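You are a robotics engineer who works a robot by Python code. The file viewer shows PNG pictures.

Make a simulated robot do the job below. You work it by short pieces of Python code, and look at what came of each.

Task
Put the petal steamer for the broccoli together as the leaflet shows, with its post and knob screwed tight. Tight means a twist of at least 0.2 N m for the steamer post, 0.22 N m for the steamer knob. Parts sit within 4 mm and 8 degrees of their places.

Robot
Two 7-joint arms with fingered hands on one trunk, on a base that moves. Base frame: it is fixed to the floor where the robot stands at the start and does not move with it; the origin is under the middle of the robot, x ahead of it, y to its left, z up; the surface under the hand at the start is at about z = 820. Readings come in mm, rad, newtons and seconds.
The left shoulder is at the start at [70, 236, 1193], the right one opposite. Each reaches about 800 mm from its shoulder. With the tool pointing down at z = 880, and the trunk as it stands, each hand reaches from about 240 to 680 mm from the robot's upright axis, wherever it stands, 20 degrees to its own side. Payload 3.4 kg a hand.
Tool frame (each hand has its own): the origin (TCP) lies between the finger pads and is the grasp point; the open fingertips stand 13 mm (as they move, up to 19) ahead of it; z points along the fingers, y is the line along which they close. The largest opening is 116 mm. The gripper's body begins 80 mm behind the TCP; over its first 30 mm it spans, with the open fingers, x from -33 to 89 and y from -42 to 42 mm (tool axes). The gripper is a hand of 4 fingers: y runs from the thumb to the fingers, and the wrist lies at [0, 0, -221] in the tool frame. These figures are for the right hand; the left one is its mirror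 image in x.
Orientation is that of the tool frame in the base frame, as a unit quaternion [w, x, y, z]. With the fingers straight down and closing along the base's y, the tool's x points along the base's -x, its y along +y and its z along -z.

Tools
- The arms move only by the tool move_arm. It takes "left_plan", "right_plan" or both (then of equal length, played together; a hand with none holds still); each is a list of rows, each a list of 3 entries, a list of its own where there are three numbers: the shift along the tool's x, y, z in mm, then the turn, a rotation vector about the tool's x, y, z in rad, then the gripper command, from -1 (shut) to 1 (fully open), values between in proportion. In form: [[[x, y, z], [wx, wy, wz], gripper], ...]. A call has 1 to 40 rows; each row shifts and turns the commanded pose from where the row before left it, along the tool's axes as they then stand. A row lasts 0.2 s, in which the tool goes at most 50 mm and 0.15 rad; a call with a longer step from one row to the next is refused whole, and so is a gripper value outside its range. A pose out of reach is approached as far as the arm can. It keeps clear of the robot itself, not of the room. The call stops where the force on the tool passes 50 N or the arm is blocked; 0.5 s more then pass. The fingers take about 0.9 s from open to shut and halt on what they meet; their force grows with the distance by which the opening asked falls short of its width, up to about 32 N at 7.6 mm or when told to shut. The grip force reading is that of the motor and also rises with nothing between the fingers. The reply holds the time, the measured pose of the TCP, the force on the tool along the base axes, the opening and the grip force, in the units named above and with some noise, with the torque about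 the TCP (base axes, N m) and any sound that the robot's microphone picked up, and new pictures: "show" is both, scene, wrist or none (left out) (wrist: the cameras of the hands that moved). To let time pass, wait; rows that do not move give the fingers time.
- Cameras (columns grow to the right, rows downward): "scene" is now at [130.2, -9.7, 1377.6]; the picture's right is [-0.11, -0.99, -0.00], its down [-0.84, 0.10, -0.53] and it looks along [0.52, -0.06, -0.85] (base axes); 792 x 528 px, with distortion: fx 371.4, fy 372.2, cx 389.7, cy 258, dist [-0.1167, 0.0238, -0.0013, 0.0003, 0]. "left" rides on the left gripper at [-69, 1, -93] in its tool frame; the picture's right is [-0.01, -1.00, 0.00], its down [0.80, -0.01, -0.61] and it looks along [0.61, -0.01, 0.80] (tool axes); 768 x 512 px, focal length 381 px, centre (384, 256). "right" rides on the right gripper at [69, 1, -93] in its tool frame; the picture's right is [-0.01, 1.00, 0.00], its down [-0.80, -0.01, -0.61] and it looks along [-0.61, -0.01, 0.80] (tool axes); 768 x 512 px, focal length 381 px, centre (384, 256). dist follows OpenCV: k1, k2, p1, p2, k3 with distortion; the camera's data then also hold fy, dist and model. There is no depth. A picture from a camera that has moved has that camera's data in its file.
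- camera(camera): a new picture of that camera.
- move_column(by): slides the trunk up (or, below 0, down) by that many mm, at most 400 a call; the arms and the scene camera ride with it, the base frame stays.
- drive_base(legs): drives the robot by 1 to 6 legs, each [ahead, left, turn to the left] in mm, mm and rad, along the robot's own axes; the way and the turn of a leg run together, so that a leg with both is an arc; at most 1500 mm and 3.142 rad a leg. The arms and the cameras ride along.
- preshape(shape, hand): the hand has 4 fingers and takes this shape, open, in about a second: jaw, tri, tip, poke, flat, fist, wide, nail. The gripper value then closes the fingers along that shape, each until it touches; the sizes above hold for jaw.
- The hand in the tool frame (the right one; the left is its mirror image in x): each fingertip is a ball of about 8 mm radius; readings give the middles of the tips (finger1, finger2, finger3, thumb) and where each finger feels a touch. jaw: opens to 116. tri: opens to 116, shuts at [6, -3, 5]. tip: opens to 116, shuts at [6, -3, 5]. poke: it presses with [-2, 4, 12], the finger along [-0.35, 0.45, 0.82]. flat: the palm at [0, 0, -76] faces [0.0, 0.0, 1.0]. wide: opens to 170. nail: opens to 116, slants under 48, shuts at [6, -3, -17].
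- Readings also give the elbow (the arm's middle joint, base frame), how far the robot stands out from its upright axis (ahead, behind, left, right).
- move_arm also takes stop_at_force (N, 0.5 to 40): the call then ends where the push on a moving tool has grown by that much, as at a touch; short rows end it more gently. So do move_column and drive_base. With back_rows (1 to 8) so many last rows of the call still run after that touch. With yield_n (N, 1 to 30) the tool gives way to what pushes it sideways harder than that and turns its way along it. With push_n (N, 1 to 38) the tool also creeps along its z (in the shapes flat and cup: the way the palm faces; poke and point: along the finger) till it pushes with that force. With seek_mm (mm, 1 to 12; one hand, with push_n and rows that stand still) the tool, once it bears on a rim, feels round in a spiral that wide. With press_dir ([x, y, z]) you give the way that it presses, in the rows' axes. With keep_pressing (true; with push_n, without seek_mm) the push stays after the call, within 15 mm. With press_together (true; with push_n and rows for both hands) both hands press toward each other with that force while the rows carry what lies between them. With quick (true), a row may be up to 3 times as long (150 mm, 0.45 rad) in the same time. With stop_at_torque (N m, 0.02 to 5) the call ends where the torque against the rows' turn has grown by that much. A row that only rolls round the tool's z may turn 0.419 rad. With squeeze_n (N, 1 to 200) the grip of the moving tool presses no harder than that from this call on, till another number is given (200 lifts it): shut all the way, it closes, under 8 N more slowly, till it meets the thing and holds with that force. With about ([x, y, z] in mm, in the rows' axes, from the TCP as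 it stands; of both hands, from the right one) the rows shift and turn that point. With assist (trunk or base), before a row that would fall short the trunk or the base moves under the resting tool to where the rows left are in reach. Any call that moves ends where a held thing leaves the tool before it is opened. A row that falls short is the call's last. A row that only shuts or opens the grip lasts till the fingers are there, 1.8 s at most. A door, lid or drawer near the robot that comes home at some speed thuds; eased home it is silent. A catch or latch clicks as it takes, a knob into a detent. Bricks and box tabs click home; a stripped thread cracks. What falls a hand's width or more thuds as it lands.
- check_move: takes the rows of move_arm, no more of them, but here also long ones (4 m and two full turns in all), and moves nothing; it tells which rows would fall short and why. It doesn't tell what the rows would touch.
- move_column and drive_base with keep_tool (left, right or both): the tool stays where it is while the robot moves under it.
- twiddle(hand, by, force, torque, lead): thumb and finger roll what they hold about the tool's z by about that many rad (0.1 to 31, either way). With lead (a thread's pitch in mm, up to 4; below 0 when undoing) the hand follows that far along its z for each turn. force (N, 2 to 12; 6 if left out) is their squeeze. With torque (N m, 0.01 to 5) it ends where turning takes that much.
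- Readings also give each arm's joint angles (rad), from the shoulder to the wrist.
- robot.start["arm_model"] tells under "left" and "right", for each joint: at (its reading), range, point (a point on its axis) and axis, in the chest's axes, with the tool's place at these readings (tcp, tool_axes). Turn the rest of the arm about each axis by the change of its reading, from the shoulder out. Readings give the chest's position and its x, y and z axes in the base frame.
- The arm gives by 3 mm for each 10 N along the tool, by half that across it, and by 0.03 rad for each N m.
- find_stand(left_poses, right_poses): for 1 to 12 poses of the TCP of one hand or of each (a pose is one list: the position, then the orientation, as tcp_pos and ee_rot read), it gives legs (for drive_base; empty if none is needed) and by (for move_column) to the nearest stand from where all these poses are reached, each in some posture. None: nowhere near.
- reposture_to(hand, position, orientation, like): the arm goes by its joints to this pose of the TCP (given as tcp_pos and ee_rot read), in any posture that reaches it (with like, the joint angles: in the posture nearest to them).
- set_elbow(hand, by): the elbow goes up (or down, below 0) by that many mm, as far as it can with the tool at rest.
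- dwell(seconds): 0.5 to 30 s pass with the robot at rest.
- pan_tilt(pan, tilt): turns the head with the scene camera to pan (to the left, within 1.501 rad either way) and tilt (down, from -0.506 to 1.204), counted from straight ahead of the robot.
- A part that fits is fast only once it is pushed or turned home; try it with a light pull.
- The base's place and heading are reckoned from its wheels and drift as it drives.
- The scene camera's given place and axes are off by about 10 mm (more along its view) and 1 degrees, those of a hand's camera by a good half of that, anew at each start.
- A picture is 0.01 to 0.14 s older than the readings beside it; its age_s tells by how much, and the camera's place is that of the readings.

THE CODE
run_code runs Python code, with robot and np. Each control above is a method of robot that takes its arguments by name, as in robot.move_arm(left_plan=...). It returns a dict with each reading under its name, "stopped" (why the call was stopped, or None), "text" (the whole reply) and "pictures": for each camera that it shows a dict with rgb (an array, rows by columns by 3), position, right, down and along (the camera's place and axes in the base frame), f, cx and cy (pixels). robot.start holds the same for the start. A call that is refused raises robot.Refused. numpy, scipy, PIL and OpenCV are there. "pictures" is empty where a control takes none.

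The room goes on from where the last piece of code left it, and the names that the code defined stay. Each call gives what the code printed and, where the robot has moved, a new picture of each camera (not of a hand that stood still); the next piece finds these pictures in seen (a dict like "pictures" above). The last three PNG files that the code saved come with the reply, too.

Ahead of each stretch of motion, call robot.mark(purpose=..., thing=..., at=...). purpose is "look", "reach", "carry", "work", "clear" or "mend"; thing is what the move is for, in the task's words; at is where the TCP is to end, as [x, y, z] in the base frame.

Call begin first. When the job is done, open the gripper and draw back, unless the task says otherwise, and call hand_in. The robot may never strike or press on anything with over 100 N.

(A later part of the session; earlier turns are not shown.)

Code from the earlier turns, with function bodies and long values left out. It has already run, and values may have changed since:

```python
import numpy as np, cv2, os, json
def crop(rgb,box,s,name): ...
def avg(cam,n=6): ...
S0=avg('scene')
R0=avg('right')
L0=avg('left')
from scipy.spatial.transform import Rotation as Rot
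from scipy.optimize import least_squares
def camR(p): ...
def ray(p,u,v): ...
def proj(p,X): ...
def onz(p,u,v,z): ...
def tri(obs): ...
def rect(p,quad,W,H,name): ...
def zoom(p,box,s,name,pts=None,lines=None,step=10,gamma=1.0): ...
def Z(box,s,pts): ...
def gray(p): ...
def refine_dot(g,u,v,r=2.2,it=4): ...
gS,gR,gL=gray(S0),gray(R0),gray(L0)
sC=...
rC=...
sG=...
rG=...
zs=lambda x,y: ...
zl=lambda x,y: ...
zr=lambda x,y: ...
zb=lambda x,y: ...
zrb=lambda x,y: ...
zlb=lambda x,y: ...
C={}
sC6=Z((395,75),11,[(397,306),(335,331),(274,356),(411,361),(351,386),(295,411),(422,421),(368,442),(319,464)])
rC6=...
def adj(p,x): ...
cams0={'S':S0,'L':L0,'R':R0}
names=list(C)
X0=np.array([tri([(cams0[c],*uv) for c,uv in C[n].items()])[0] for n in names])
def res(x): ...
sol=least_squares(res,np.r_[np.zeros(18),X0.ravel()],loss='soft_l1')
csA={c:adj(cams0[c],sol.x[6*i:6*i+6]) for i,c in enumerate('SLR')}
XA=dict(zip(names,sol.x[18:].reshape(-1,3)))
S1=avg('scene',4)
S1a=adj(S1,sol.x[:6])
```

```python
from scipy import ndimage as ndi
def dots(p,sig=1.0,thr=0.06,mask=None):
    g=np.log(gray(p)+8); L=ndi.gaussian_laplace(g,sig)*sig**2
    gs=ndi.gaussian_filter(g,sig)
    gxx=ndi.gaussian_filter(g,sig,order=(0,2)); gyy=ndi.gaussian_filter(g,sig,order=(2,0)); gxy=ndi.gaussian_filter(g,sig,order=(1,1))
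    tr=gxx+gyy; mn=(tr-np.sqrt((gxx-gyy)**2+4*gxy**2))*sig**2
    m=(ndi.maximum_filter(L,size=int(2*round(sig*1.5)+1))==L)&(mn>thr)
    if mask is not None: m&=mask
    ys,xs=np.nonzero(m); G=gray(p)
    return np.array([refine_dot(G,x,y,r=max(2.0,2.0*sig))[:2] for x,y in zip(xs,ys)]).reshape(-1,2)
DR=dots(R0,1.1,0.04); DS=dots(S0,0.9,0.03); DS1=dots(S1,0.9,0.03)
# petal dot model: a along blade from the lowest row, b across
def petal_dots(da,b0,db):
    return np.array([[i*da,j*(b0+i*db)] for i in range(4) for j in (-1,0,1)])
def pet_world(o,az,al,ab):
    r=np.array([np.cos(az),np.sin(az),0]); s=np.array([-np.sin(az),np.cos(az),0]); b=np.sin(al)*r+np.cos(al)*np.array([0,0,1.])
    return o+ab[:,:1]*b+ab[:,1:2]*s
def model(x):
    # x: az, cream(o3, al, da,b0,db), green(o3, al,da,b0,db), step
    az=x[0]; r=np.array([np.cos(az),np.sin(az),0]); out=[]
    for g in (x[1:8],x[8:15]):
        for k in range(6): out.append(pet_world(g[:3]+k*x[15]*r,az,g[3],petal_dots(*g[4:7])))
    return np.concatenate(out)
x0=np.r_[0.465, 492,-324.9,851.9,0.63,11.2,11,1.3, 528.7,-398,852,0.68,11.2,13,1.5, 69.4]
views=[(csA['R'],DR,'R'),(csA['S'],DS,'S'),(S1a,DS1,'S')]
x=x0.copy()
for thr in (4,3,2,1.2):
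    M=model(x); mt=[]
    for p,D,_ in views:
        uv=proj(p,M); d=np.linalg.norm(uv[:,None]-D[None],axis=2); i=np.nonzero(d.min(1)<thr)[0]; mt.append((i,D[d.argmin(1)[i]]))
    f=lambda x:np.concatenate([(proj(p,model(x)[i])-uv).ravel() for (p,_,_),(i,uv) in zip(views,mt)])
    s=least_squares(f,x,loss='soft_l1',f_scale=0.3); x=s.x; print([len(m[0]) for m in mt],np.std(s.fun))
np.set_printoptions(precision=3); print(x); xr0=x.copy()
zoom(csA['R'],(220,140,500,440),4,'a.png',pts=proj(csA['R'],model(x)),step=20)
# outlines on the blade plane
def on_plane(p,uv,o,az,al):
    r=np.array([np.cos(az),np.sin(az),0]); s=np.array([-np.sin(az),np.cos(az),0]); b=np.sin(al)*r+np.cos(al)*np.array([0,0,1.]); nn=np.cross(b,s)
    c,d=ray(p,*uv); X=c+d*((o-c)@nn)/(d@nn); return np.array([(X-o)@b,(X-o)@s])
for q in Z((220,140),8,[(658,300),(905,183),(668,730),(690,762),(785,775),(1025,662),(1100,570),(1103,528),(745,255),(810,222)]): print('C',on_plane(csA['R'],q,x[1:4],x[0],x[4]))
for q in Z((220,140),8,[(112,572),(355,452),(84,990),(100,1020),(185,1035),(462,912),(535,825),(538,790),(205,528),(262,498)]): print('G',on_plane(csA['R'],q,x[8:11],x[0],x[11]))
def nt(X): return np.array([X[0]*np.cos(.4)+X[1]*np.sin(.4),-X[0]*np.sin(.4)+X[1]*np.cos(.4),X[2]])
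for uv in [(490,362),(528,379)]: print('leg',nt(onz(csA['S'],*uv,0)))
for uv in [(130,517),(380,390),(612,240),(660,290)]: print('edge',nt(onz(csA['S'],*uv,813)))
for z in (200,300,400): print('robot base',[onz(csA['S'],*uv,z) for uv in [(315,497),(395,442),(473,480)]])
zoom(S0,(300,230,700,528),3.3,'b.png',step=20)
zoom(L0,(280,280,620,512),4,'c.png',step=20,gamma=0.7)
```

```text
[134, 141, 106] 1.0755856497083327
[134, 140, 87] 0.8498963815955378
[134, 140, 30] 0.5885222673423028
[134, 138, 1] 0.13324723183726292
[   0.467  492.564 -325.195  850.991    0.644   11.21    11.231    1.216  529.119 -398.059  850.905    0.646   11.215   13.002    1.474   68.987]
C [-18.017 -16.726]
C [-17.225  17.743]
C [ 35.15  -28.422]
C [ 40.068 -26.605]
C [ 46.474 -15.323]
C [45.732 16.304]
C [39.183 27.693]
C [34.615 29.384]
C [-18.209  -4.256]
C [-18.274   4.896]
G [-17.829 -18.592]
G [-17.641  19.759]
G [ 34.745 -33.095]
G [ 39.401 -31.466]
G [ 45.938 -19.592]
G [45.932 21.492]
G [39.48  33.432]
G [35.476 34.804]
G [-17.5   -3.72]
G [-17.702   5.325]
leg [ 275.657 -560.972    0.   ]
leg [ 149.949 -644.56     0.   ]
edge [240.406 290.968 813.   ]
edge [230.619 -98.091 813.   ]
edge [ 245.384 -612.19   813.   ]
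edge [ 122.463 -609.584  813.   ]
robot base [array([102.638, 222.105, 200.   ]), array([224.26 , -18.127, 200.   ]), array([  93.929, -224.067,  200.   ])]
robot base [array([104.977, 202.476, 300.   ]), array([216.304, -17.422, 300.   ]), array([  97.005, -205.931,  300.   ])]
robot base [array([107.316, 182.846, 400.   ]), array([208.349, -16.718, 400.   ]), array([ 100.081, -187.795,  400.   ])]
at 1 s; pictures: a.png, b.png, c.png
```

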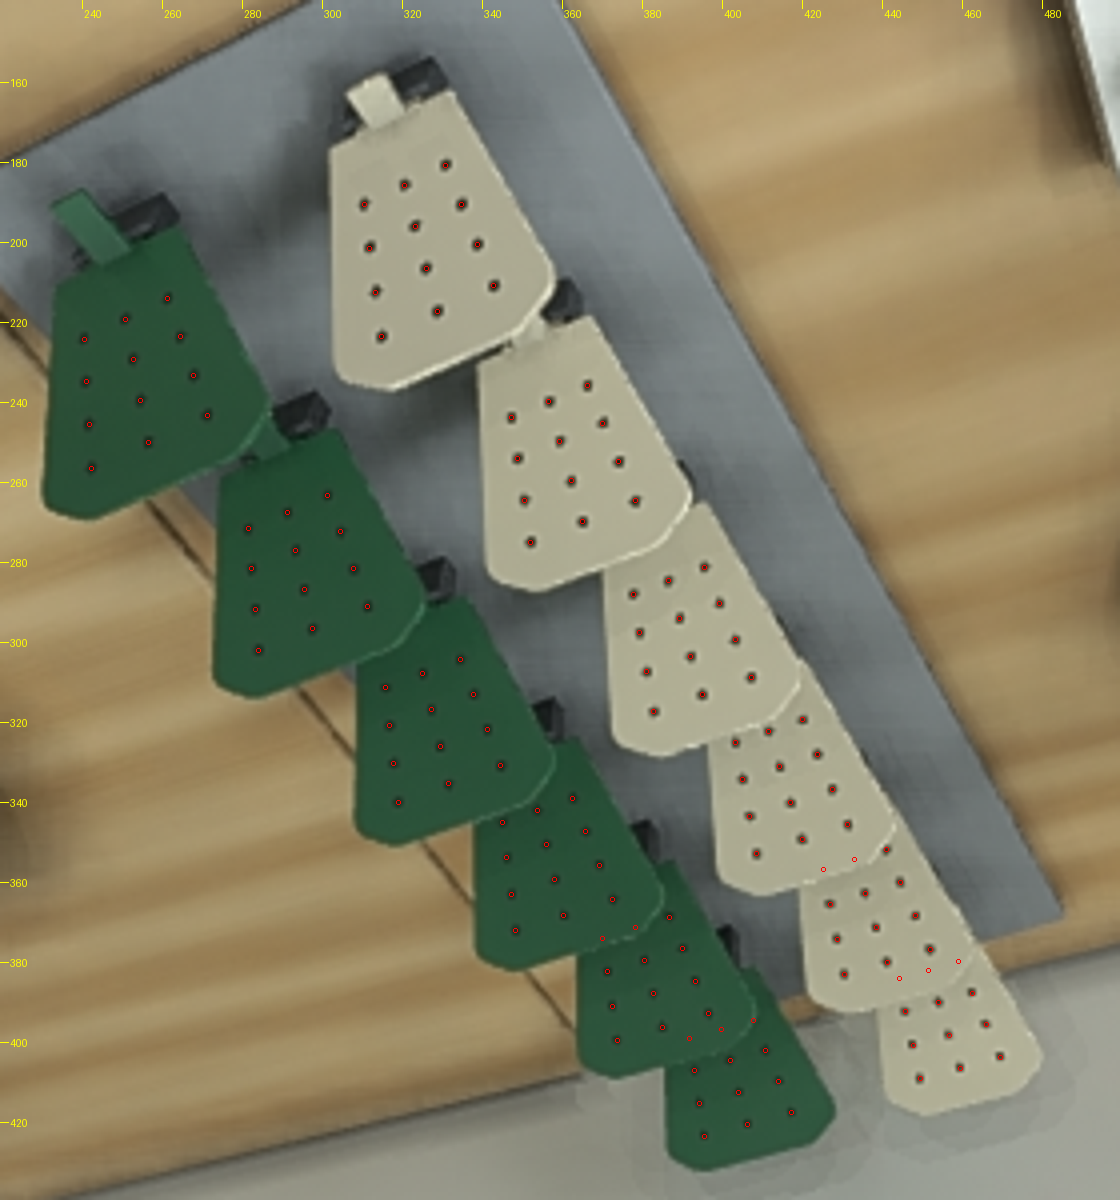

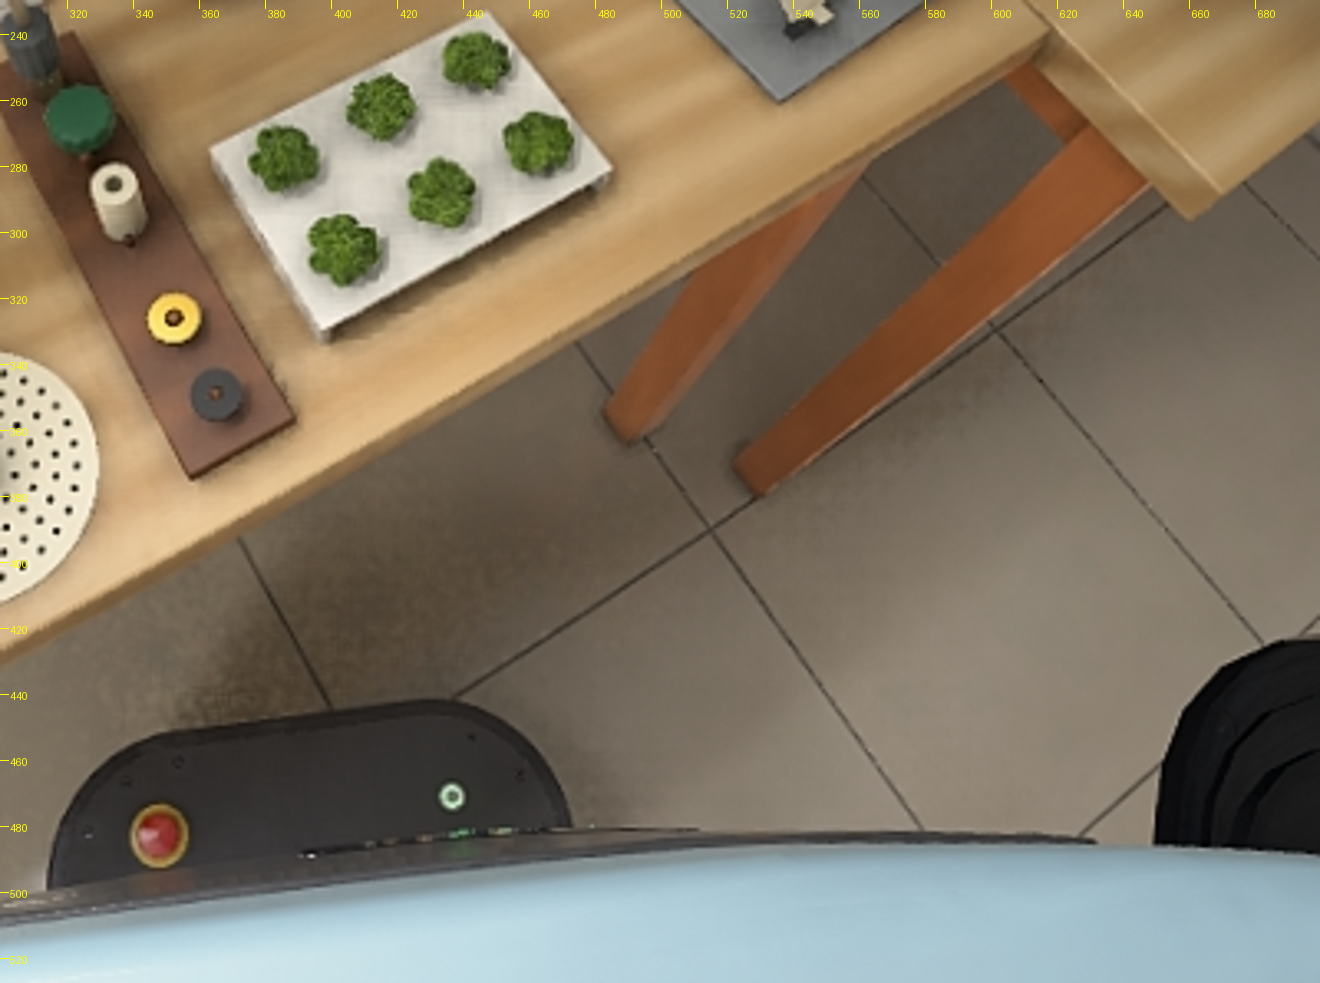

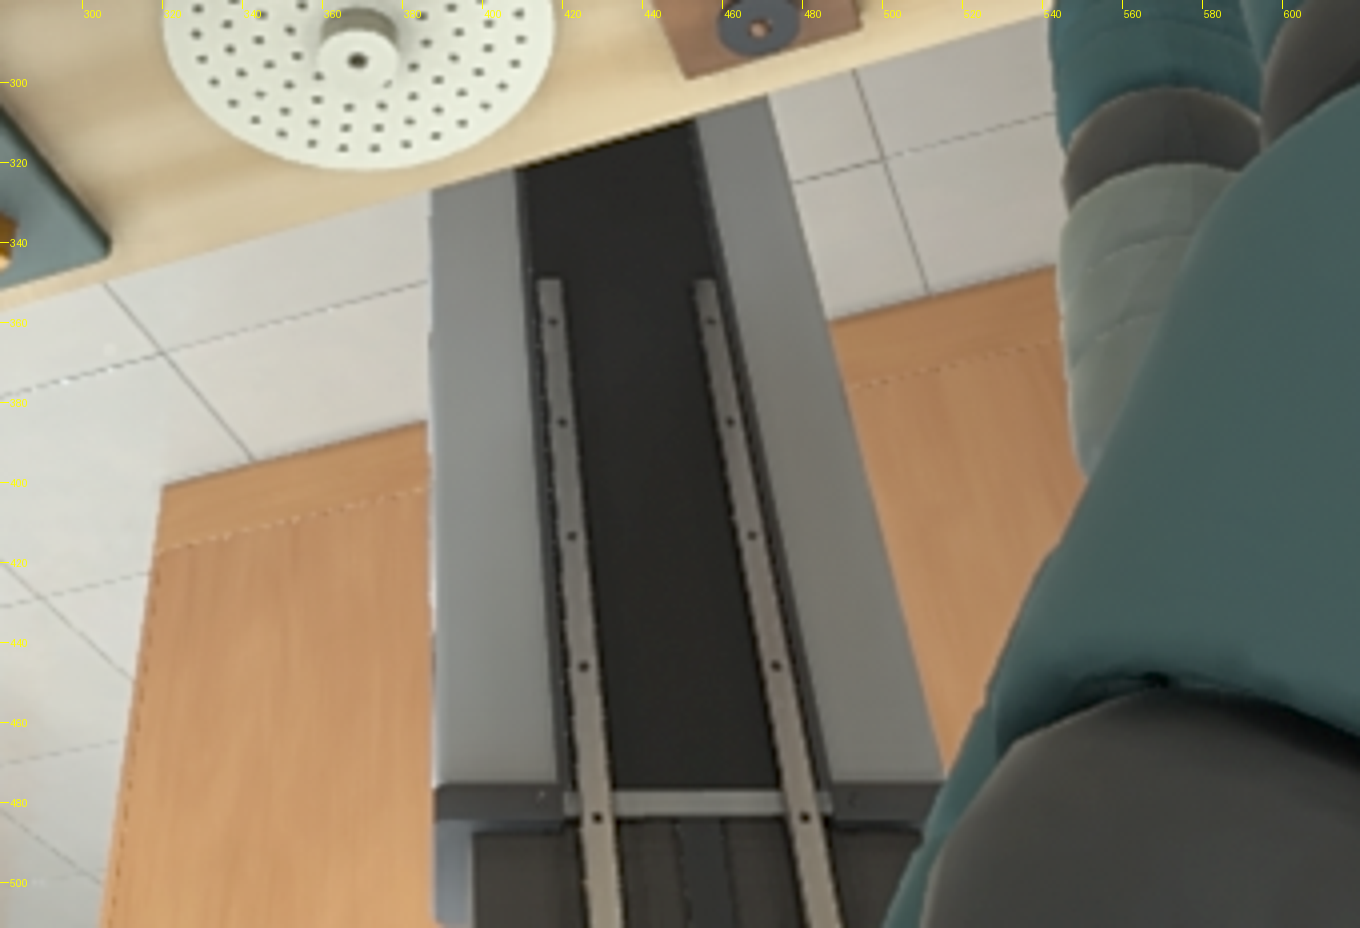

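```python
AM=robot.start['arm_model']
def fk(hand,q,chest_p=np.array([3.7,-2.3,1193.1]),chest_R=np.eye(3),full=False):
    m=AM[hand]; R=np.eye(3); t=np.zeros(3); pts=[]; axs=[]
    for i in range(7):
        a=np.array(m['axis'][i]); a=a/np.linalg.norm(a); p=np.array(m['point'][i])
        pts.append(R@p+t); axs.append(R@a)
        Ri=Rot.from_rotvec(a*(q[i]-m['at'][i])).as_matrix()
        t=R@(p-Ri@p)+t; R=R@Ri
    P=chest_p+chest_R@(R@np.array(m['tcp'])+t); RT=chest_R@R@np.array(m['tool_axes']).T
    if full: return P,RT,chest_p+np.array(pts)@chest_R.T,np.array(axs)@chest_R.T
    return P,RT
def ik_step(hand,q,P,R,cp,cR=np.eye(3),it=30):
    rg=np.array(AM[hand]['range']); q=np.array(q,float)
    for _ in range(it):
        p,r,pts,ax=fk(hand,q,cp,cR,True)
        e=np.r_[(P-p)/300,Rot.from_matrix(R@r.T).as_rotvec()]
        if np.linalg.norm(e)<1e-4: break
        J=np.r_[np.cross(ax,p-pts).T/300,ax.T]
        w=np.clip(np.minimum(q-rg[:,0],rg[:,1]-q)/0.3,0.02,1)
        dq=w*(J.T@np.linalg.solve((J*w)@J.T+1e-4*np.eye(6),e))
        q=np.clip(q+np.clip(dq,-.2,.2),rg[:,0],rg[:,1])
    return q,np.linalg.norm(e)
def toolR(az,beta=0.0,hand='right'):
    # camera on the inner side; tool z tilted outward by beta (wrist leans inward); az = outward direction
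    r=np.array([np.cos(az),np.sin(az),0]); up=np.array([0,0,1.])
    z=-np.cos(beta)*up+np.sin(beta)*r; x=-np.cos(beta)*r-np.sin(beta)*up
    if hand=='left': x=-x
    return np.c_[x,np.cross(z,x),z]
q0=np.array(robot.start['right_joint angles'])
for cz in (1193,1260):
  cp=np.array([3.7,-2.3,cz])
  for beta in (0.0,0.2):
    print('cz',cz,'beta',beta)
    for P in ([265,-290,880],[612,-270,880],[605,-188,880]):
        q,e=ik_step('right',q0,np.array(P,float),toolR(0.067,beta),cp); print('  rack',P,q,round(e,3))
    for sgn in (1,-1):
        q,e=ik_step('right',q0,np.array([570,6,900.]),toolR(0,beta),cp)
        for a in np.radians(np.arange(0,200,10))*sgn:
            q,e=ik_step('right',q,np.array([469+100*np.cos(a),6+100*np.sin(a),900]),toolR(a,beta),cp)
            if round(np.degrees(a))%60==0: print('  az',round(np.degrees(a)),q,round(e,3))
```

```text
cz 1193 beta 0.0
  rack [265, -290, 880] [ 0.075  1.731 -0.546  2.513  1.257 -1.184 -0.634] 0.083
  rack [612, -270, 880] [-1.152  2.566  0.652  0.989  2.301 -1.063 -1.363] 0.488
  rack [605, -188, 880] [-1.152  2.566  0.783  1.099  2.166 -1.064 -1.13 ] 0.591
  az 0 [-1.152  2.566  1.043  1.275  1.967 -1.123 -0.57 ] 0.967
  az 60 [-1.152  2.566  1.13   1.41   1.882 -1.119 -1.342] 1.129
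  az 120 [-1.152  2.566  1.166  1.719  1.772 -1.11  -2.109] 0.966
  az 180 [-1.152  2.566  1.113  1.962  1.701 -1.092 -3.002] 0.624
  az 0 [-1.152  2.566  1.043  1.275  1.967 -1.123 -0.57 ] 0.967
  az -60 [-1.152  2.566  0.967  1.492  1.922 -1.09   0.463] 0.507
  az -120 [-1.152  2.566  0.972  1.893  1.758 -1.058  1.825] 0.247
  az -180 [-1.152  2.566  1.093  1.963  1.7   -1.088  3.002] 0.488
cz 1193 beta 0.2
  rack [265, -290, 880] [ 0.316  1.929 -0.923  2.513  0.962 -0.922 -0.484] 0.364
  rack [612, -270, 880] [-1.152  2.566  0.615  1.232  2.121 -0.796 -1.191] 0.246
  rack [605, -188, 880] [-1.152  2.566  0.764  1.315  1.935 -0.844 -0.921] 0.402
  az 0 [-1.152  2.566  1.048  1.447  1.687 -1.021 -0.333] 0.879
  az 60 [-1.152  2.566  1.098  1.522  1.795 -0.907 -1.3  ] 0.998
  az 120 [-1.152  2.566  1.119  1.687  1.944 -0.946 -2.31 ] 0.863
  az 180 [-1.152  2.566  1.167  1.816  1.945 -1.168 -3.002] 0.818
  az 0 [-1.152  2.566  1.048  1.447  1.687 -1.021 -0.333] 0.879
  az -60 [-1.152  2.566  1.007  1.56   1.698 -1.2    0.675] 0.589
  az -120 [-1.152  2.566  1.018  1.764  1.842 -1.264  1.797] 0.438
  az -180 [-1.152  2.566  1.083  1.812  1.978 -1.12   2.92 ] 0.594
cz 1260 beta 0.0
  rack [265, -290, 880] [-0.322  1.45  -0.339  2.429  0.971 -1.253 -0.68 ] 0.0
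  rack [612, -270, 880] [-1.152  2.566  0.555  0.985  2.387 -0.911 -1.398] 0.703
  rack [605, -188, 880] [-1.152  2.566  0.682  1.098  2.221 -0.907 -1.147] 0.782
  az 0 [-1.152  2.566  0.956  1.272  1.952 -0.975 -0.548] 1.063
  az 60 [-1.152  2.566  1.103  1.344  1.824 -0.993 -1.29 ] 1.103
  az 120 [-1.152  2.566  1.059  1.731  1.675 -0.976 -2.047] 1.101
  az 180 [-1.152  2.566  0.976  1.948  1.579 -0.942 -3.002] 0.748
  az 0 [-1.152  2.566  0.956  1.272  1.952 -0.975 -0.548] 1.063
  az -60 [-1.152  2.566  0.853  1.482  1.905 -0.925  0.48 ] 0.68
  az -120 [-1.152  2.566  0.844  1.854  1.675 -0.892  1.872] 0.449
  az -180 [-1.152  2.566  0.989  1.949  1.561 -0.985  3.002] 0.665
cz 1260 beta 0.2
  rack [265, -290, 880] [ 0.087  1.653 -0.926  2.513  0.663 -0.968 -0.417] 0.039
  rack [612, -270, 880] [-1.152  2.566  0.522  1.196  2.194 -0.637 -1.216] 0.515
  rack [605, -188, 880] [-1.152  2.566  0.66   1.293  1.95  -0.68  -0.899] 0.63
  az 0 [-1.152  2.566  0.943  1.458  1.621 -0.878 -0.254] 1.026
  az 60 [-1.152  2.566  1.05   1.446  1.713 -0.774 -1.227] 0.964
  az 120 [-1.152  2.566  1.01   1.693  1.87  -0.8   -2.281] 1.009
  az 180 [-1.152  2.566  1.039  1.802  1.892 -1.003 -3.002] 0.957
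  az 0 [-1.152  2.566  0.943  1.458  1.621 -0.878 -0.254] 1.026
  az -60 [-1.152  2.566  0.895  1.553  1.648 -1.047  0.736] 0.755
  az -120 [-1.152  2.566  0.899  1.741  1.784 -1.104  1.825] 0.611
  az -180 [-1.152  2.566  0.965  1.799  1.908 -0.967  2.931] 0.755
at 1 s; pictures: none, as the robot has not moved
```

```python
rg=np.array(AM['right']['range']); rng=np.random.default_rng(0)
cp=np.array([3.7,-2.3,1230.])
sols=[]
for i in range(150):
    q,e=ik_step('right',rng.uniform(rg[:,0],rg[:,1]),np.array([430,-270,960.]),toolR(0.067,0.1),cp,it=60)
    if e<1e-3:
        el=fk('right',q,cp,full=True)[2][3]; sols.append((q,el,np.min(np.minimum(q-rg[:,0],rg[:,1]-q))))
sols.sort(key=lambda s:s[1][2])
for q,el,m in sols[::2]: print(q,el.round(0),round(m,2))
```

```text
[ 0.375  0.717 -0.286  2.078 -2.278  2.007  2.1  ] [ 174. -411. 1044.] 0.0
[ 0.375  0.717 -0.286  2.078 -2.278  2.007  2.1  ] [ 174. -411. 1044.] 0.0
[ 0.375  0.717 -0.286  2.079  0.864 -2.007 -1.042] [ 174. -411. 1044.] 0.0
[ 0.376  0.718 -0.287  2.078 -2.277  2.006  2.101] [ 174. -412. 1044.] 0.0
[ 0.379  0.728 -0.295  2.078 -2.268  1.999  2.107] [ 174. -413. 1046.] 0.01
[ 0.402  0.779 -0.337  2.078 -2.22   1.961  2.14 ] [ 175. -423. 1056.] 0.05
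[ 0.405  0.783 -0.341  2.078 -2.216  1.957  2.143] [ 175. -424. 1057.] 0.05
[ 0.422  0.817 -0.37   2.078  0.956 -1.931 -0.978] [ 175. -430. 1064.] 0.08
[ 0.512  0.94  -0.506  2.078  1.063 -1.826 -0.909] [ 177. -450. 1093.] 0.18
[ 0.704  1.08  -0.755  2.078 -1.956  1.683  2.303] [ 181. -470. 1133.] 0.32
[ 0.733  1.094 -0.79   2.078  1.199 -1.667 -0.832] [ 182. -471. 1138.] 0.34
[ 0.757  1.105 -0.819  2.079  1.209 -1.654 -0.827] [ 182. -473. 1141.] 0.35
[ 1.476  1.213 -1.632  2.078 -1.744  1.388  2.387] [ 192. -484. 1217.] 0.43
[ 1.566  1.209 -1.731  2.078 -1.725  1.36   2.392] [ 194. -483. 1226.] 0.43
[-1.152  2.003  0.931  2.078  1.525 -1.199 -0.733] [ 201. -476. 1270.] 0.0
[-1.151  2.003  0.93   2.078 -1.617  1.198  2.408] [ 201. -476. 1270.] 0.0
[-1.137  2.007  0.913  2.078  1.53  -1.192 -0.733] [ 201. -476. 1272.] 0.02
[-1.047  2.042  0.807  2.078 -1.579  1.144  2.41 ] [ 204. -472. 1285.] 0.11
[-0.994  2.066  0.743  2.078  1.584 -1.112 -0.732] [ 205. -469. 1293.] 0.16
[ 2.27   0.995 -2.554  2.078  1.651 -1.019 -0.737] [ 210. -458. 1317.] 0.01
[ 2.272  0.994 -2.557  2.078  1.653 -1.017 -0.737] [ 210. -458. 1318.] 0.01
[ 2.276  0.99  -2.562  2.078 -1.486  1.014  2.405] [ 210. -458. 1318.] 0.0
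[ 2.278  0.989 -2.564  2.078  1.656 -1.013 -0.737] [ 210. -458. 1319.] 0.0
[ 2.279  0.988 -2.566  2.078 -1.484  1.011  2.404] [ 210. -457. 1319.] 0.0
[-0.831  2.183  0.533  2.078 -1.461  0.98   2.401] [ 212. -453. 1327.] 0.32
[-0.742  2.291  0.404  2.078  1.771 -0.871 -0.763] [ 217. -436. 1352.] 0.28
[-0.65   2.495  0.235  2.078  1.967 -0.683 -0.845] [ 227. -397. 1391.] 0.07
[-0.633  2.562  0.191  2.078 -1.097  0.626  2.254] [ 230. -383. 1401.] 0.0
[-0.632  2.566  0.189  2.078 -1.092  0.623  2.251] [ 230. -382. 1402.] 0.0
at 1 s; pictures: none, as the robot has not moved
```

```python
qn=np.array([1.2,1.2,-1.35,2.078,1.33,-1.48,-0.77])
for cz in (1193,1260):
  cp=np.array([3.7,-2.3,cz])
  for beta in (0.0,0.2):
    print('cz',cz,'beta',beta)
    for P in ([265,-290,880],[612,-270,880],[605,-188,880]):
        q,e=ik_step('right',qn,np.array(P,float),toolR(0.067,beta),cp); print('  rack',P,q,round(e,3),fk('right',q,cp,full=True)[2][3].round())
    for sgn,lim in ((1,145),(-1,186)):
        q,e=ik_step('right',qn,np.array([570,6,900.]),toolR(0,beta),cp)
        for i,a in enumerate(np.radians(np.linspace(0,lim,21))*sgn):
            q,e=ik_step('right',q,np.array([469+100*np.cos(a),6+100*np.sin(a),900]),toolR(a,beta),cp)
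            if i%5==0: print('  az',round(np.degrees(a)),q,round(e,3),fk('right',q,cp,full=True)[2][3].round())
cp=np.array([3.7,-2.3,1193.1])
qt,e=ik_step('right',qn,np.array([230,-290,1010.]),toolR(0.067,0.0),cp); print(qt,e)
qt,e=ik_step('right',qn,np.array([300,-290,1010.]),toolR(0.067,0.0),cp); print(qt,e)
for s in np.linspace(0,1,9):
    p,R,pts,_=fk('right',q0+(qt-q0)*s,cp,full=True); print(p.round(),R[:,2],pts[3].round())
```

```text
cz 1193 beta 0.0
  rack [265, -290, 880] [ 1.002  1.653 -1.448  2.513  1.217 -1.297 -0.675] 0.081 [  77. -513. 1193.]
  rack [612, -270, 880] [ 1.322  0.496 -1.389  0.841  1.368 -1.474 -1.302] 0.0 [ 318. -343. 1137.]
  rack [605, -188, 880] [ 1.323  0.377 -1.406  0.9    1.348 -1.486 -1.124] 0.0 [ 328. -312. 1134.]
  az 0 [ 1.376 -0.069 -1.454  0.731  1.347 -1.514 -0.776] 0.0 [ 337. -190. 1145.]
  az 36 [ 1.389 -0.275 -1.479  0.542  1.363 -1.495 -1.387] 0.0 [ 322. -136. 1150.]
  az 72 [ 1.373 -0.226 -1.516  0.831  1.364 -1.515 -1.779] 0.0 [ 326. -148. 1144.]
  az 109 [ 1.366 -0.084 -1.56   1.236  1.371 -1.531 -2.146] 0.0 [ 335. -186. 1139.]
  az 145 [ 1.379  0.103 -1.604  1.605  1.381 -1.525 -2.592] 0.0 [ 340. -237. 1141.]
  az 0 [ 1.376 -0.069 -1.454  0.731  1.347 -1.514 -0.776] 0.0 [ 337. -190. 1145.]
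  az -46 [ 1.314  0.301 -1.414  1.243  1.316 -1.566  0.164] 0.0 [ 333. -292. 1130.]
  az -93 [ 1.213  0.541 -1.362  1.698  1.274 -1.628  1.169] 0.0 [ 306. -355. 1113.]
  az -140 [ 1.108  0.511 -1.324  1.934  1.199 -1.716  2.21 ] 0.0 [ 300. -347. 1088.]
  az -186 [ 0.814  0.155 -1.09   1.825  0.865 -1.988  3.002] 0.0 [ 279. -255. 1015.]
cz 1193 beta 0.2
  rack [265, -290, 880] [ 0.908  1.851 -1.483  2.513  0.949 -1.072 -0.606] 0.351 [  34. -508. 1225.]
  rack [612, -270, 880] [ 1.253  0.696 -1.363  1.205  1.261 -1.306 -1.129] 0.0 [ 289. -391. 1129.]
  rack [605, -188, 880] [ 1.265  0.557 -1.393  1.247  1.207 -1.34  -0.945] 0.0 [ 308. -358. 1125.]
  az 0 [ 1.325  0.092 -1.446  1.106  1.14  -1.444 -0.557] 0.0 [ 338. -235. 1130.]
  az 36 [ 1.328 -0.003 -1.457  1.048  1.226 -1.364 -1.154] 0.0 [ 337. -208. 1132.]
  az 72 [ 1.315 -0.013 -1.467  1.145  1.321 -1.362 -1.693] 0.0 [ 336. -206. 1128.]
  az 109 [ 1.302  0.052 -1.486  1.338  1.414 -1.414 -2.203] 0.0 [ 336. -223. 1123.]
  az 145 [ 1.304  0.163 -1.514  1.543  1.493 -1.495 -2.737] 0.0 [ 336. -254. 1123.]
  az 0 [ 1.325  0.092 -1.446  1.106  1.14  -1.444 -0.557] 0.0 [ 338. -235. 1130.]
  az -46 [ 1.275  0.27  -1.403  1.342  1.085 -1.645  0.277] 0.0 [ 331. -283. 1120.]
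  az -93 [ 1.163  0.384 -1.31   1.596  1.121 -1.86   1.18 ] 0.0 [ 316. -314. 1096.]
  az -140 [ 1.038  0.348 -1.22   1.728  1.204 -1.95   2.136] 0.0 [ 305. -306. 1067.]
  az -186 [ 0.909  0.164 -1.105  1.668  1.125 -1.939  2.981] 0.0 [ 295. -257. 1036.]
cz 1260 beta 0.0
  rack [265, -290, 880] [ 0.899  1.529 -1.587  2.429  1.002 -1.165 -0.618] 0.0 [ 101. -510. 1235.]
  rack [612, -270, 880] [ 1.234  0.395 -1.426  0.648  1.372 -1.335 -1.384] 0.0 [ 321. -317. 1178.]
  rack [605, -188, 880] [ 1.23   0.29  -1.438  0.726  1.329 -1.351 -1.197] 0.0 [ 327. -289. 1174.]
  az 0 [ 1.265 -0.163 -1.467  0.529  1.288 -1.39  -0.868] 0.0 [ 324. -165. 1184.]
  az 36 [ 1.285 -0.401 -1.571  0.275  1.39  -1.351 -1.507] 0.181 [ 301. -104. 1193.]
  az 72 [ 1.271 -0.293 -1.609  0.671  1.354 -1.38  -1.847] 0.0 [ 313. -131. 1185.]
  az 109 [ 1.282 -0.118 -1.673  1.134  1.339 -1.392 -2.181] 0.0 [ 327. -177. 1182.]
  az 145 [ 1.318  0.074 -1.741  1.519  1.327 -1.374 -2.611] 0.0 [ 336. -230. 1188.]
  az 0 [ 1.265 -0.163 -1.467  0.529  1.288 -1.39  -0.868] 0.0 [ 324. -165. 1184.]
  az -46 [ 1.198  0.26  -1.436  1.142  1.231 -1.456  0.119] 0.0 [ 325. -280. 1166.]
  az -93 [ 1.079  0.511 -1.383  1.613  1.146 -1.527  1.123] 0.0 [ 296. -347. 1147.]
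  az -140 [ 0.939  0.491 -1.333  1.849  1.022 -1.637  2.136] 0.0 [ 280. -342. 1116.]
  az -186 [ 0.815  0.219 -1.254  1.741  0.855 -1.769  3.002] 0.0 [ 276. -271. 1080.]
cz 1260 beta 0.2
  rack [265, -290, 880] [ 0.823  1.637 -1.65   2.513  0.666 -0.999 -0.465] 0.039 [  77. -512. 1252.]
  rack [612, -270, 880] [ 1.162  0.629 -1.405  1.077  1.237 -1.164 -1.164] 0.0 [ 291. -376. 1171.]
  rack [605, -188, 880] [ 1.18   0.499 -1.452  1.123  1.178 -1.195 -0.971] 0.0 [ 307. -343. 1168.]
  az 0 [ 1.218  0.047 -1.491  0.989  1.076 -1.317 -0.586] 0.0 [ 329. -222. 1168.]
  az 36 [ 1.221 -0.05  -1.507  0.924  1.172 -1.24  -1.199] 0.0 [ 327. -195. 1170.]
  az 72 [ 1.209 -0.051 -1.528  1.032  1.266 -1.243 -1.746] 0.0 [ 325. -195. 1166.]
  az 109 [ 1.203  0.024 -1.563  1.239  1.352 -1.296 -2.259] 0.0 [ 327. -215. 1163.]
  az 145 [ 1.217  0.14  -1.611  1.452  1.424 -1.372 -2.792] 0.0 [ 328. -248. 1165.]
  az 0 [ 1.218  0.047 -1.491  0.989  1.076 -1.317 -0.586] 0.0 [ 329. -222. 1168.]
  az -46 [ 1.167  0.236 -1.445  1.243  0.999 -1.522  0.257] 0.0 [ 323. -274. 1157.]
  az -93 [ 1.041  0.358 -1.34   1.506  0.996 -1.747  1.136] 0.0 [ 304. -307. 1132.]
  az -140 [ 0.878  0.322 -1.215  1.64   1.016 -1.871  2.04 ] 0.0 [ 283. -299. 1097.]
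  az -186 [ 0.745  0.141 -1.089  1.579  0.929 -1.864  2.853] 0.0 [ 267. -251. 1068.]
[ 1.343  1.948 -1.136  2.513  1.812 -1.578 -0.809] 0.3496278618783981
[ 1.332  1.592 -1.173  2.498  1.704 -1.663 -0.724] 1.3702171160861844e-06
[ 391. -268. 1098.] [ 0.007 -0.    -1.   ] [ 148. -451. 1348.]
[ 375. -310. 1095.] [ 0.018 -0.031 -0.999] [ 115. -466. 1340.]
[ 357. -339. 1086.] [ 0.017 -0.033 -0.999] [  87. -480. 1323.]
[ 339. -353. 1072.] [ 0.01  -0.017 -1.   ] [  67. -491. 1300.]
[ 325. -354. 1056.] [ 0.002  0.008 -1.   ] [  57. -500. 1275.]
[ 315. -344. 1040.] [-0.006  0.031 -1.   ] [  55. -506. 1250.]
[ 309. -328. 1027.] [-0.011  0.042 -0.999] [  61. -510. 1227.]
[ 304. -308. 1017.] [-0.01   0.033 -0.999] [  75. -512. 1210.]
[ 300. -290. 1010.] [ 0.  0. -1.] [  93. -512. 1200.]
at 1 s; pictures: none, as the robot has not moved
```

```python
def W(n,t,z=0): return np.array([n*np.cos(.4)-t*np.sin(.4),n*np.sin(.4)+t*np.cos(.4),z])
BC=np.array([631.2,-31.4,0]); rdir=np.array([np.cos(.467),np.sin(.467),0])
def wd(P,R,sh): return np.linalg.norm(P-221*R[:,2]-sh)
best=[]
for n in range(40,170,10):
  for t in range(-330,-200,10):
    for hd in (0.3,0.4,0.5,0.6):
      for cz in (1193,1230,1260,1290):
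        c=W(n,t); Rz=Rot.from_rotvec([0,0,hd]).as_matrix()
        shR=c+Rz@[70,-236,0]+[0,0,cz]; shL=c+Rz@[70,236,0]+[0,0,cz]
        ds=[]
        for o in (xr0[1:4],xr0[8:11]):
            for k,b in ((0,0.0),(5,0.2)):
                for dz in (0,40): ds.append(wd(o+(69*k+21)*rdir+[0,0,28+dz],toolR(.467,b),shR))
        for a in np.radians(np.arange(0,360,30)):
            ds.append(wd(BC+105*np.array([np.cos(a),np.sin(a),0])+[0,0,900],toolR(a,0.15),shR))
        dl=[wd(np.array(P,float),toolR(0),shL) for P in ([309,15,835],[290,133,830],[409,210,830],[490,92,880],[631,-31,870],[631,-31,1000],[309,15,900])]
        m=min(min(ds)-225,570-max(ds)); ml=min(min(dl)-225,570-max(dl))
        best.append((min(m,ml+10),n,t,hd,cz,round(min(ds)),round(max(ds)),round(min(dl)),round(max(dl))))
best.sort(reverse=True)
for b in best[:12]: print(b)
print()
for b in [b for b in best if b[4]==1230][:5]: print(b)
print()
for b in [b for b in best if b[3]==0.4 and b[4]<=1260][:8]: print(b)
```

```text
(np.float64(19.90391425776386), 80, -210, 0.4, 1290, 252, 550, 257, 553)
(np.float64(19.4911057656696), 90, -210, 0.4, 1290, 244, 541, 251, 545)
(np.float64(19.121378417718404), 70, -210, 0.4, 1260, 244, 550, 244, 550)
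(np.float64(17.893517371125995), 90, -220, 0.4, 1290, 243, 545, 246, 540)
(np.float64(16.699443034763988), 90, -230, 0.4, 1290, 242, 550, 241, 534)
(np.float64(15.924913907931568), 80, -220, 0.4, 1290, 251, 554, 252, 547)
(np.float64(15.914882781684526), 90, -240, 0.4, 1290, 241, 554, 237, 529)
(np.float64(15.706205055954001), 70, -220, 0.4, 1260, 243, 554, 239, 545)
(np.float64(14.905485893509052), 60, -210, 0.4, 1230, 240, 553, 235, 550)
(np.float64(14.233780521618087), 100, -210, 0.3, 1290, 254, 556, 231, 516)
(np.float64(13.379914971965832), 70, -240, 0.5, 1290, 239, 548, 266, 567)
(np.float64(13.3175878762315), 70, -250, 0.5, 1290, 238, 552, 262, 562)

(np.float64(14.905485893509052), 60, -210, 0.4, 1230, 240, 553, 235, 550)
(np.float64(13.277154054261644), 60, -220, 0.4, 1230, 238, 556, 229, 544)
(np.float64(9.241834725736311), 60, -230, 0.4, 1230, 237, 560, 224, 539)
(np.float64(7.9708089591250655), 50, -210, 0.4, 1230, 249, 562, 242, 558)
(np.float64(7.334407800495683), 40, -250, 0.5, 1230, 233, 563, 252, 569)

(np.float64(19.121378417718404), 70, -210, 0.4, 1260, 244, 550, 244, 550)
(np.float64(15.706205055954001), 70, -220, 0.4, 1260, 243, 554, 239, 545)
(np.float64(14.905485893509052), 60, -210, 0.4, 1230, 240, 553, 235, 550)
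(np.float64(13.277154054261644), 60, -220, 0.4, 1230, 238, 556, 229, 544)
(np.float64(12.58944835235232), 50, -210, 0.4, 1193, 238, 556, 228, 550)
(np.float64(11.578019243085805), 70, -230, 0.4, 1260, 241, 558, 234, 540)
(np.float64(10.659278535248035), 80, -210, 0.4, 1260, 236, 541, 238, 543)
(np.float64(10.398100769712414), 60, -210, 0.4, 1260, 253, 560, 250, 558)
at 1 s; pictures: none, as the robot has not moved
```

```python
def q2R(q): return Rot.from_quat([q[1],q[2],q[3],q[0]]).as_matrix()
def R2q(R): q=Rot.from_matrix(R).as_quat(); return [float(q[3]),float(q[0]),float(q[1]),float(q[2])]
last=dict(robot.start)
def upd(r):
    global last
    for k,v in r.items():
        if k!='pictures': last[k]=v
    return r
def pose(hand,r=None):
    r=r or last; return np.array(r[hand+'_tcp_pos'],float),q2R(r[hand+'_ee_rot'])
def brief(hand='right',r=None):
    r=r or last
    print('t',r['t'],'stop',r.get('stopped'),'P',r[hand+'_tcp_pos'],'F',r[hand+'_contact_force'],'T',r[hand+'_ft_torque'],'open',r[hand+'_opening'],'gf',r[hand+'_grasp_force'])
    print('   q',r[hand+'_joint angles'],'chest',r['chest position'],[l for l in r['text'].split('\n') if any(w in l.lower() for w in ('sound','touch','heard','short'))])
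def rows_from(poses,grips):
    rows=[]
    for (P0,R0_),(P1,R1),g in zip(poses[:-1],poses[1:],grips):
        rows.append([(R0_.T@(P1-P0)).tolist(),Rot.from_matrix(R0_.T@R1).as_rotvec().tolist(),float(g)])
    return rows
def sample(fn,vmax=42,wmax=0.135,nmin=1,ease=True,N=None):
    # fn(s)->(P,R), s in 0..1 ; rows with gentle start and end
    ss=np.linspace(0,1,401); ps=[fn(s) for s in ss]
    c=np.r_[0,np.cumsum([max(np.linalg.norm(b[0]-a[0])/vmax,np.linalg.norm(Rot.from_matrix(a[1].T@b[1]).as_rotvec())/wmax,1e-9) for a,b in zip(ps[:-1],ps[1:])])]
    n=N or max(nmin,int(np.ceil(c[-1]+(1.0 if ease and c[-1]>0.6 else 0))))
    w=np.ones(n)
    if ease and n>=3: w[0]=w[-1]=0.5
    u=np.r_[0,np.cumsum(w)]/w.sum()*c[-1]
    return [fn(s) for s in np.interp(u,c,ss)]
def line(P0,R0_,P1,R1):
    rv=Rot.from_matrix(R0_.T@R1).as_rotvec()
    return lambda s:(P0+(P1-P0)*s,R0_@Rot.from_rotvec(rv*s).as_matrix())
def go(hand,P1,R1=None,g=None,vmax=42,wmax=0.135,hold=0,ease=True,**kw):
    P0,R0_=pose(hand); R1=R0_ if R1 is None else R1
    ps=sample(line(P0,R0_,np.array(P1,float),R1),vmax,wmax,ease=ease)
    if g is not None: G[hand]=g
    rows=rows_from(ps,[G[hand]]*len(ps))+[[[0,0,0],[0,0,0],G[hand]]]*hold
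    return upd(robot.move_arm(**{hand+'_plan':rows},**kw))
G={'left':1.0,'right':1.0}
robot.mark(purpose="clear",thing="left hand, out of the way of the wall",at=[370,320,1074])
r=go('left',[370,320,1074]); brief('left')
tgt=W(80,-240); th=0.402
V=np.array([[np.sin(th)/th,-(1-np.cos(th))/th],[(1-np.cos(th))/th,np.sin(th)/th]])
leg=np.linalg.solve(V,tgt[:2]-np.array([-0.6,1.7])); print(tgt,leg)
robot.mark(purpose="reach",thing="green petals in the rack",at=[635,-281,1164])
r=upd(robot.move_column(by=70)); brief()
r=upd(robot.drive_base(legs=[[float(leg[0]),float(leg[1]),th]])); print(r['text'])
r=upd(robot.pan_tilt(pan=-0.15,tilt=1.0))
```

```text
t 4.4 stop None P [368.4, 322.4, 1071.3] F [-0.2, 0.9, -0.5] T [-0.02, 0.02, 0.0] open 115.8 gf 0.1
   q [1.737, 1.429, -1.403, 2.162, -1.361, 1.833, -0.81] chest [3.1, 0.8, 1194.1] []
[ 167.145 -189.901    0.   ] [ 126.968 -222.731]
t 6.0 stop None P [392.8, -265.2, 1164.2] F [-0.5, -0.2, 0.9] T [0.02, -0.02, 0.0] open 115.9 gf 0.0
   q [-0.332, 2.196, 0.552, 2.068, 2.155, -1.415, -0.843] chest [1.9, 0.1, 1262.7] []
t: 8.0
left_tcp_pos: [379.8, 248.4, 1139.9]
left_ee_rot: [0.0, -0.193, 0.981, -0.001]
left_contact_force: [-0.4, -0.5, 0.3]
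left_ft_torque: [-0.04, 0.0, -0.03]
left_opening: 115.8
left_grasp_force: 0.1
left_shape: jaw
left_fingertips: [[-19.4, 66.3, 5.0], [19.5, 65.8, 4.9], [18.6, -65.7, 5.7], [-19.3, -65.7, 5.3]]
left_joint angles: [1.782, 1.431, -1.449, 2.162, -1.358, 1.827, -0.81]
left_elbow: [99.7, 327.4, 1280.4]
right_tcp_pos: [627.3, -287.0, 1165.7]
right_ee_rot: [0.0, -0.194, 0.981, 0.0]
right_contact_force: [-0.3, -0.7, -0.3]
right_ft_torque: [0.02, -0.04, 0.06]
right_opening: 115.9
right_grasp_force: 0.0
right_shape: jaw
right_fingertips: [[18.6, 66.8, 4.9], [-18.6, 66.3, 5.2], [-18.7, -66.2, 5.6], [19.4, -65.8, 5.3]]
right_joint angles: [-0.33, 2.194, 0.552, 2.072, 2.155, -1.417, -0.843]
right_elbow: [477.0, -550.4, 1419.4]
trunk travel left (down, up): [-770.0, 170.0]
robot x, y, heading: [168.4, -193.3, 0.394]
stands out: [461.0, 263.0, 571.0, 524.0]
chest position: [165.2, -188.6, 1262.4]
chest axes: [[0.9244, 0.3814, -0.0003], [-0.3814, 0.9244, -0.0022], [-0.0005, 0.0021, 1.0]]
head pan, tilt: [0.452, 0.721]
at 9 s; pictures: scene, right, left
```

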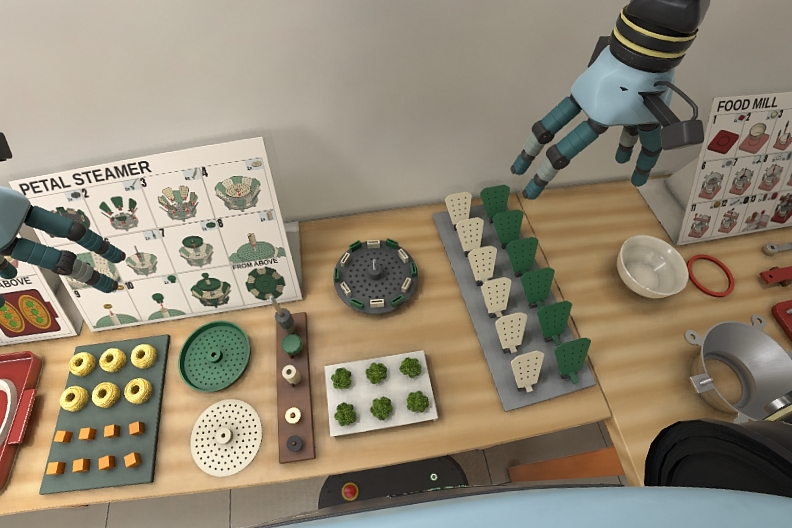

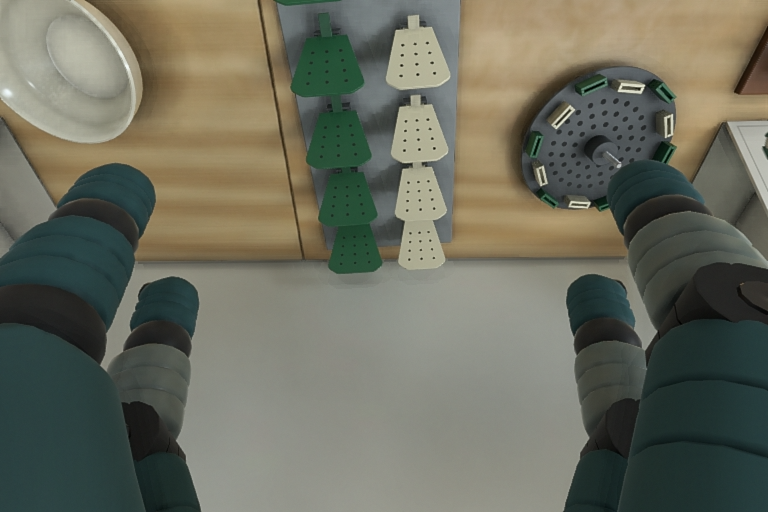

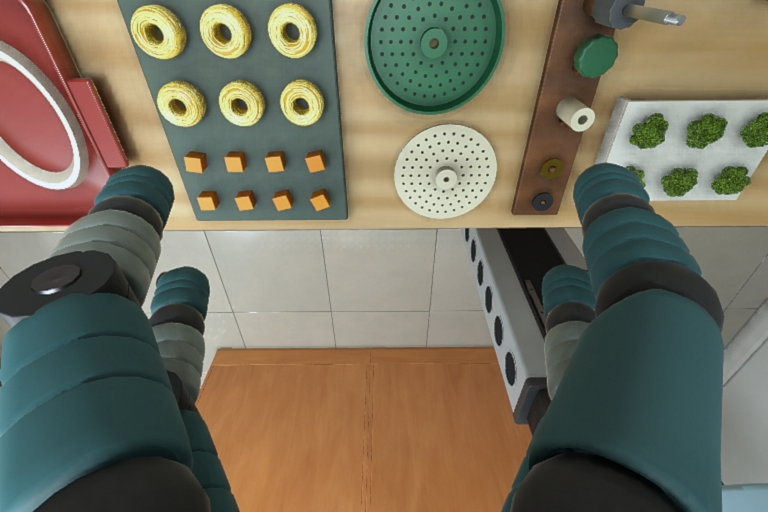

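```python
np.set_printoptions(precision=4)
for i in range(3):
    r=robot.camera(camera='right'); p=r['pictures']['right']; print([k for k in r.keys()], p['position'],p['right'],p['along'],p['age_s'])
print(r['text'])
S2=avg('scene',4); R2=avg('right',4); L2=avg('left',4)
for p,h in ((R0,robot.start),(R2,last)):
    P,R=pose('right',h); print(R.T@(p['position']-P), (camR(p)@R))
print(last['right_ee_rot'],last['right_tcp_pos'])
zoom(R2,(510,55,690,220),7,'a.png')
zoom(R2,(280,0,470,180),7,'b.png')
zoom(S2,(15,130,310,335),4.6,'c.png',step=0)
```

```text
['stopped', 'text', 'taken', 'pictures'] [ 566.7 -314.2 1257.8] [-0.3722  0.9281  0.0003] [ 0.5625  0.2257 -0.7954] 0.123
['stopped', 'text', 'taken', 'pictures'] [ 566.7 -314.2 1257.8] [-0.3722  0.9281  0.0003] [ 0.5625  0.2257 -0.7954] 0.123
['stopped', 'text', 'taken', 'pictures'] [ 566.7 -314.2 1257.8] [-0.3722  0.9281  0.0003] [ 0.5625  0.2257 -0.7954] 0.123
taken
[ 72.3   0.6 -93.1] [[-0.009   1.     -0.0024]
 [-0.7955 -0.0086 -0.6059]
 [-0.6059 -0.0036  0.7955]]
[ 70.3135  -0.6199 -94.1625] [[-0.0091  0.9999  0.0001]
 [-0.7942 -0.0072 -0.6076]
 [-0.6076 -0.0057  0.7942]]
[-0.001, -0.194, 0.981, 0.0] [631.3, -286.9, 1163.5]
at 9 s; pictures: a.png, b.png, c.png
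```

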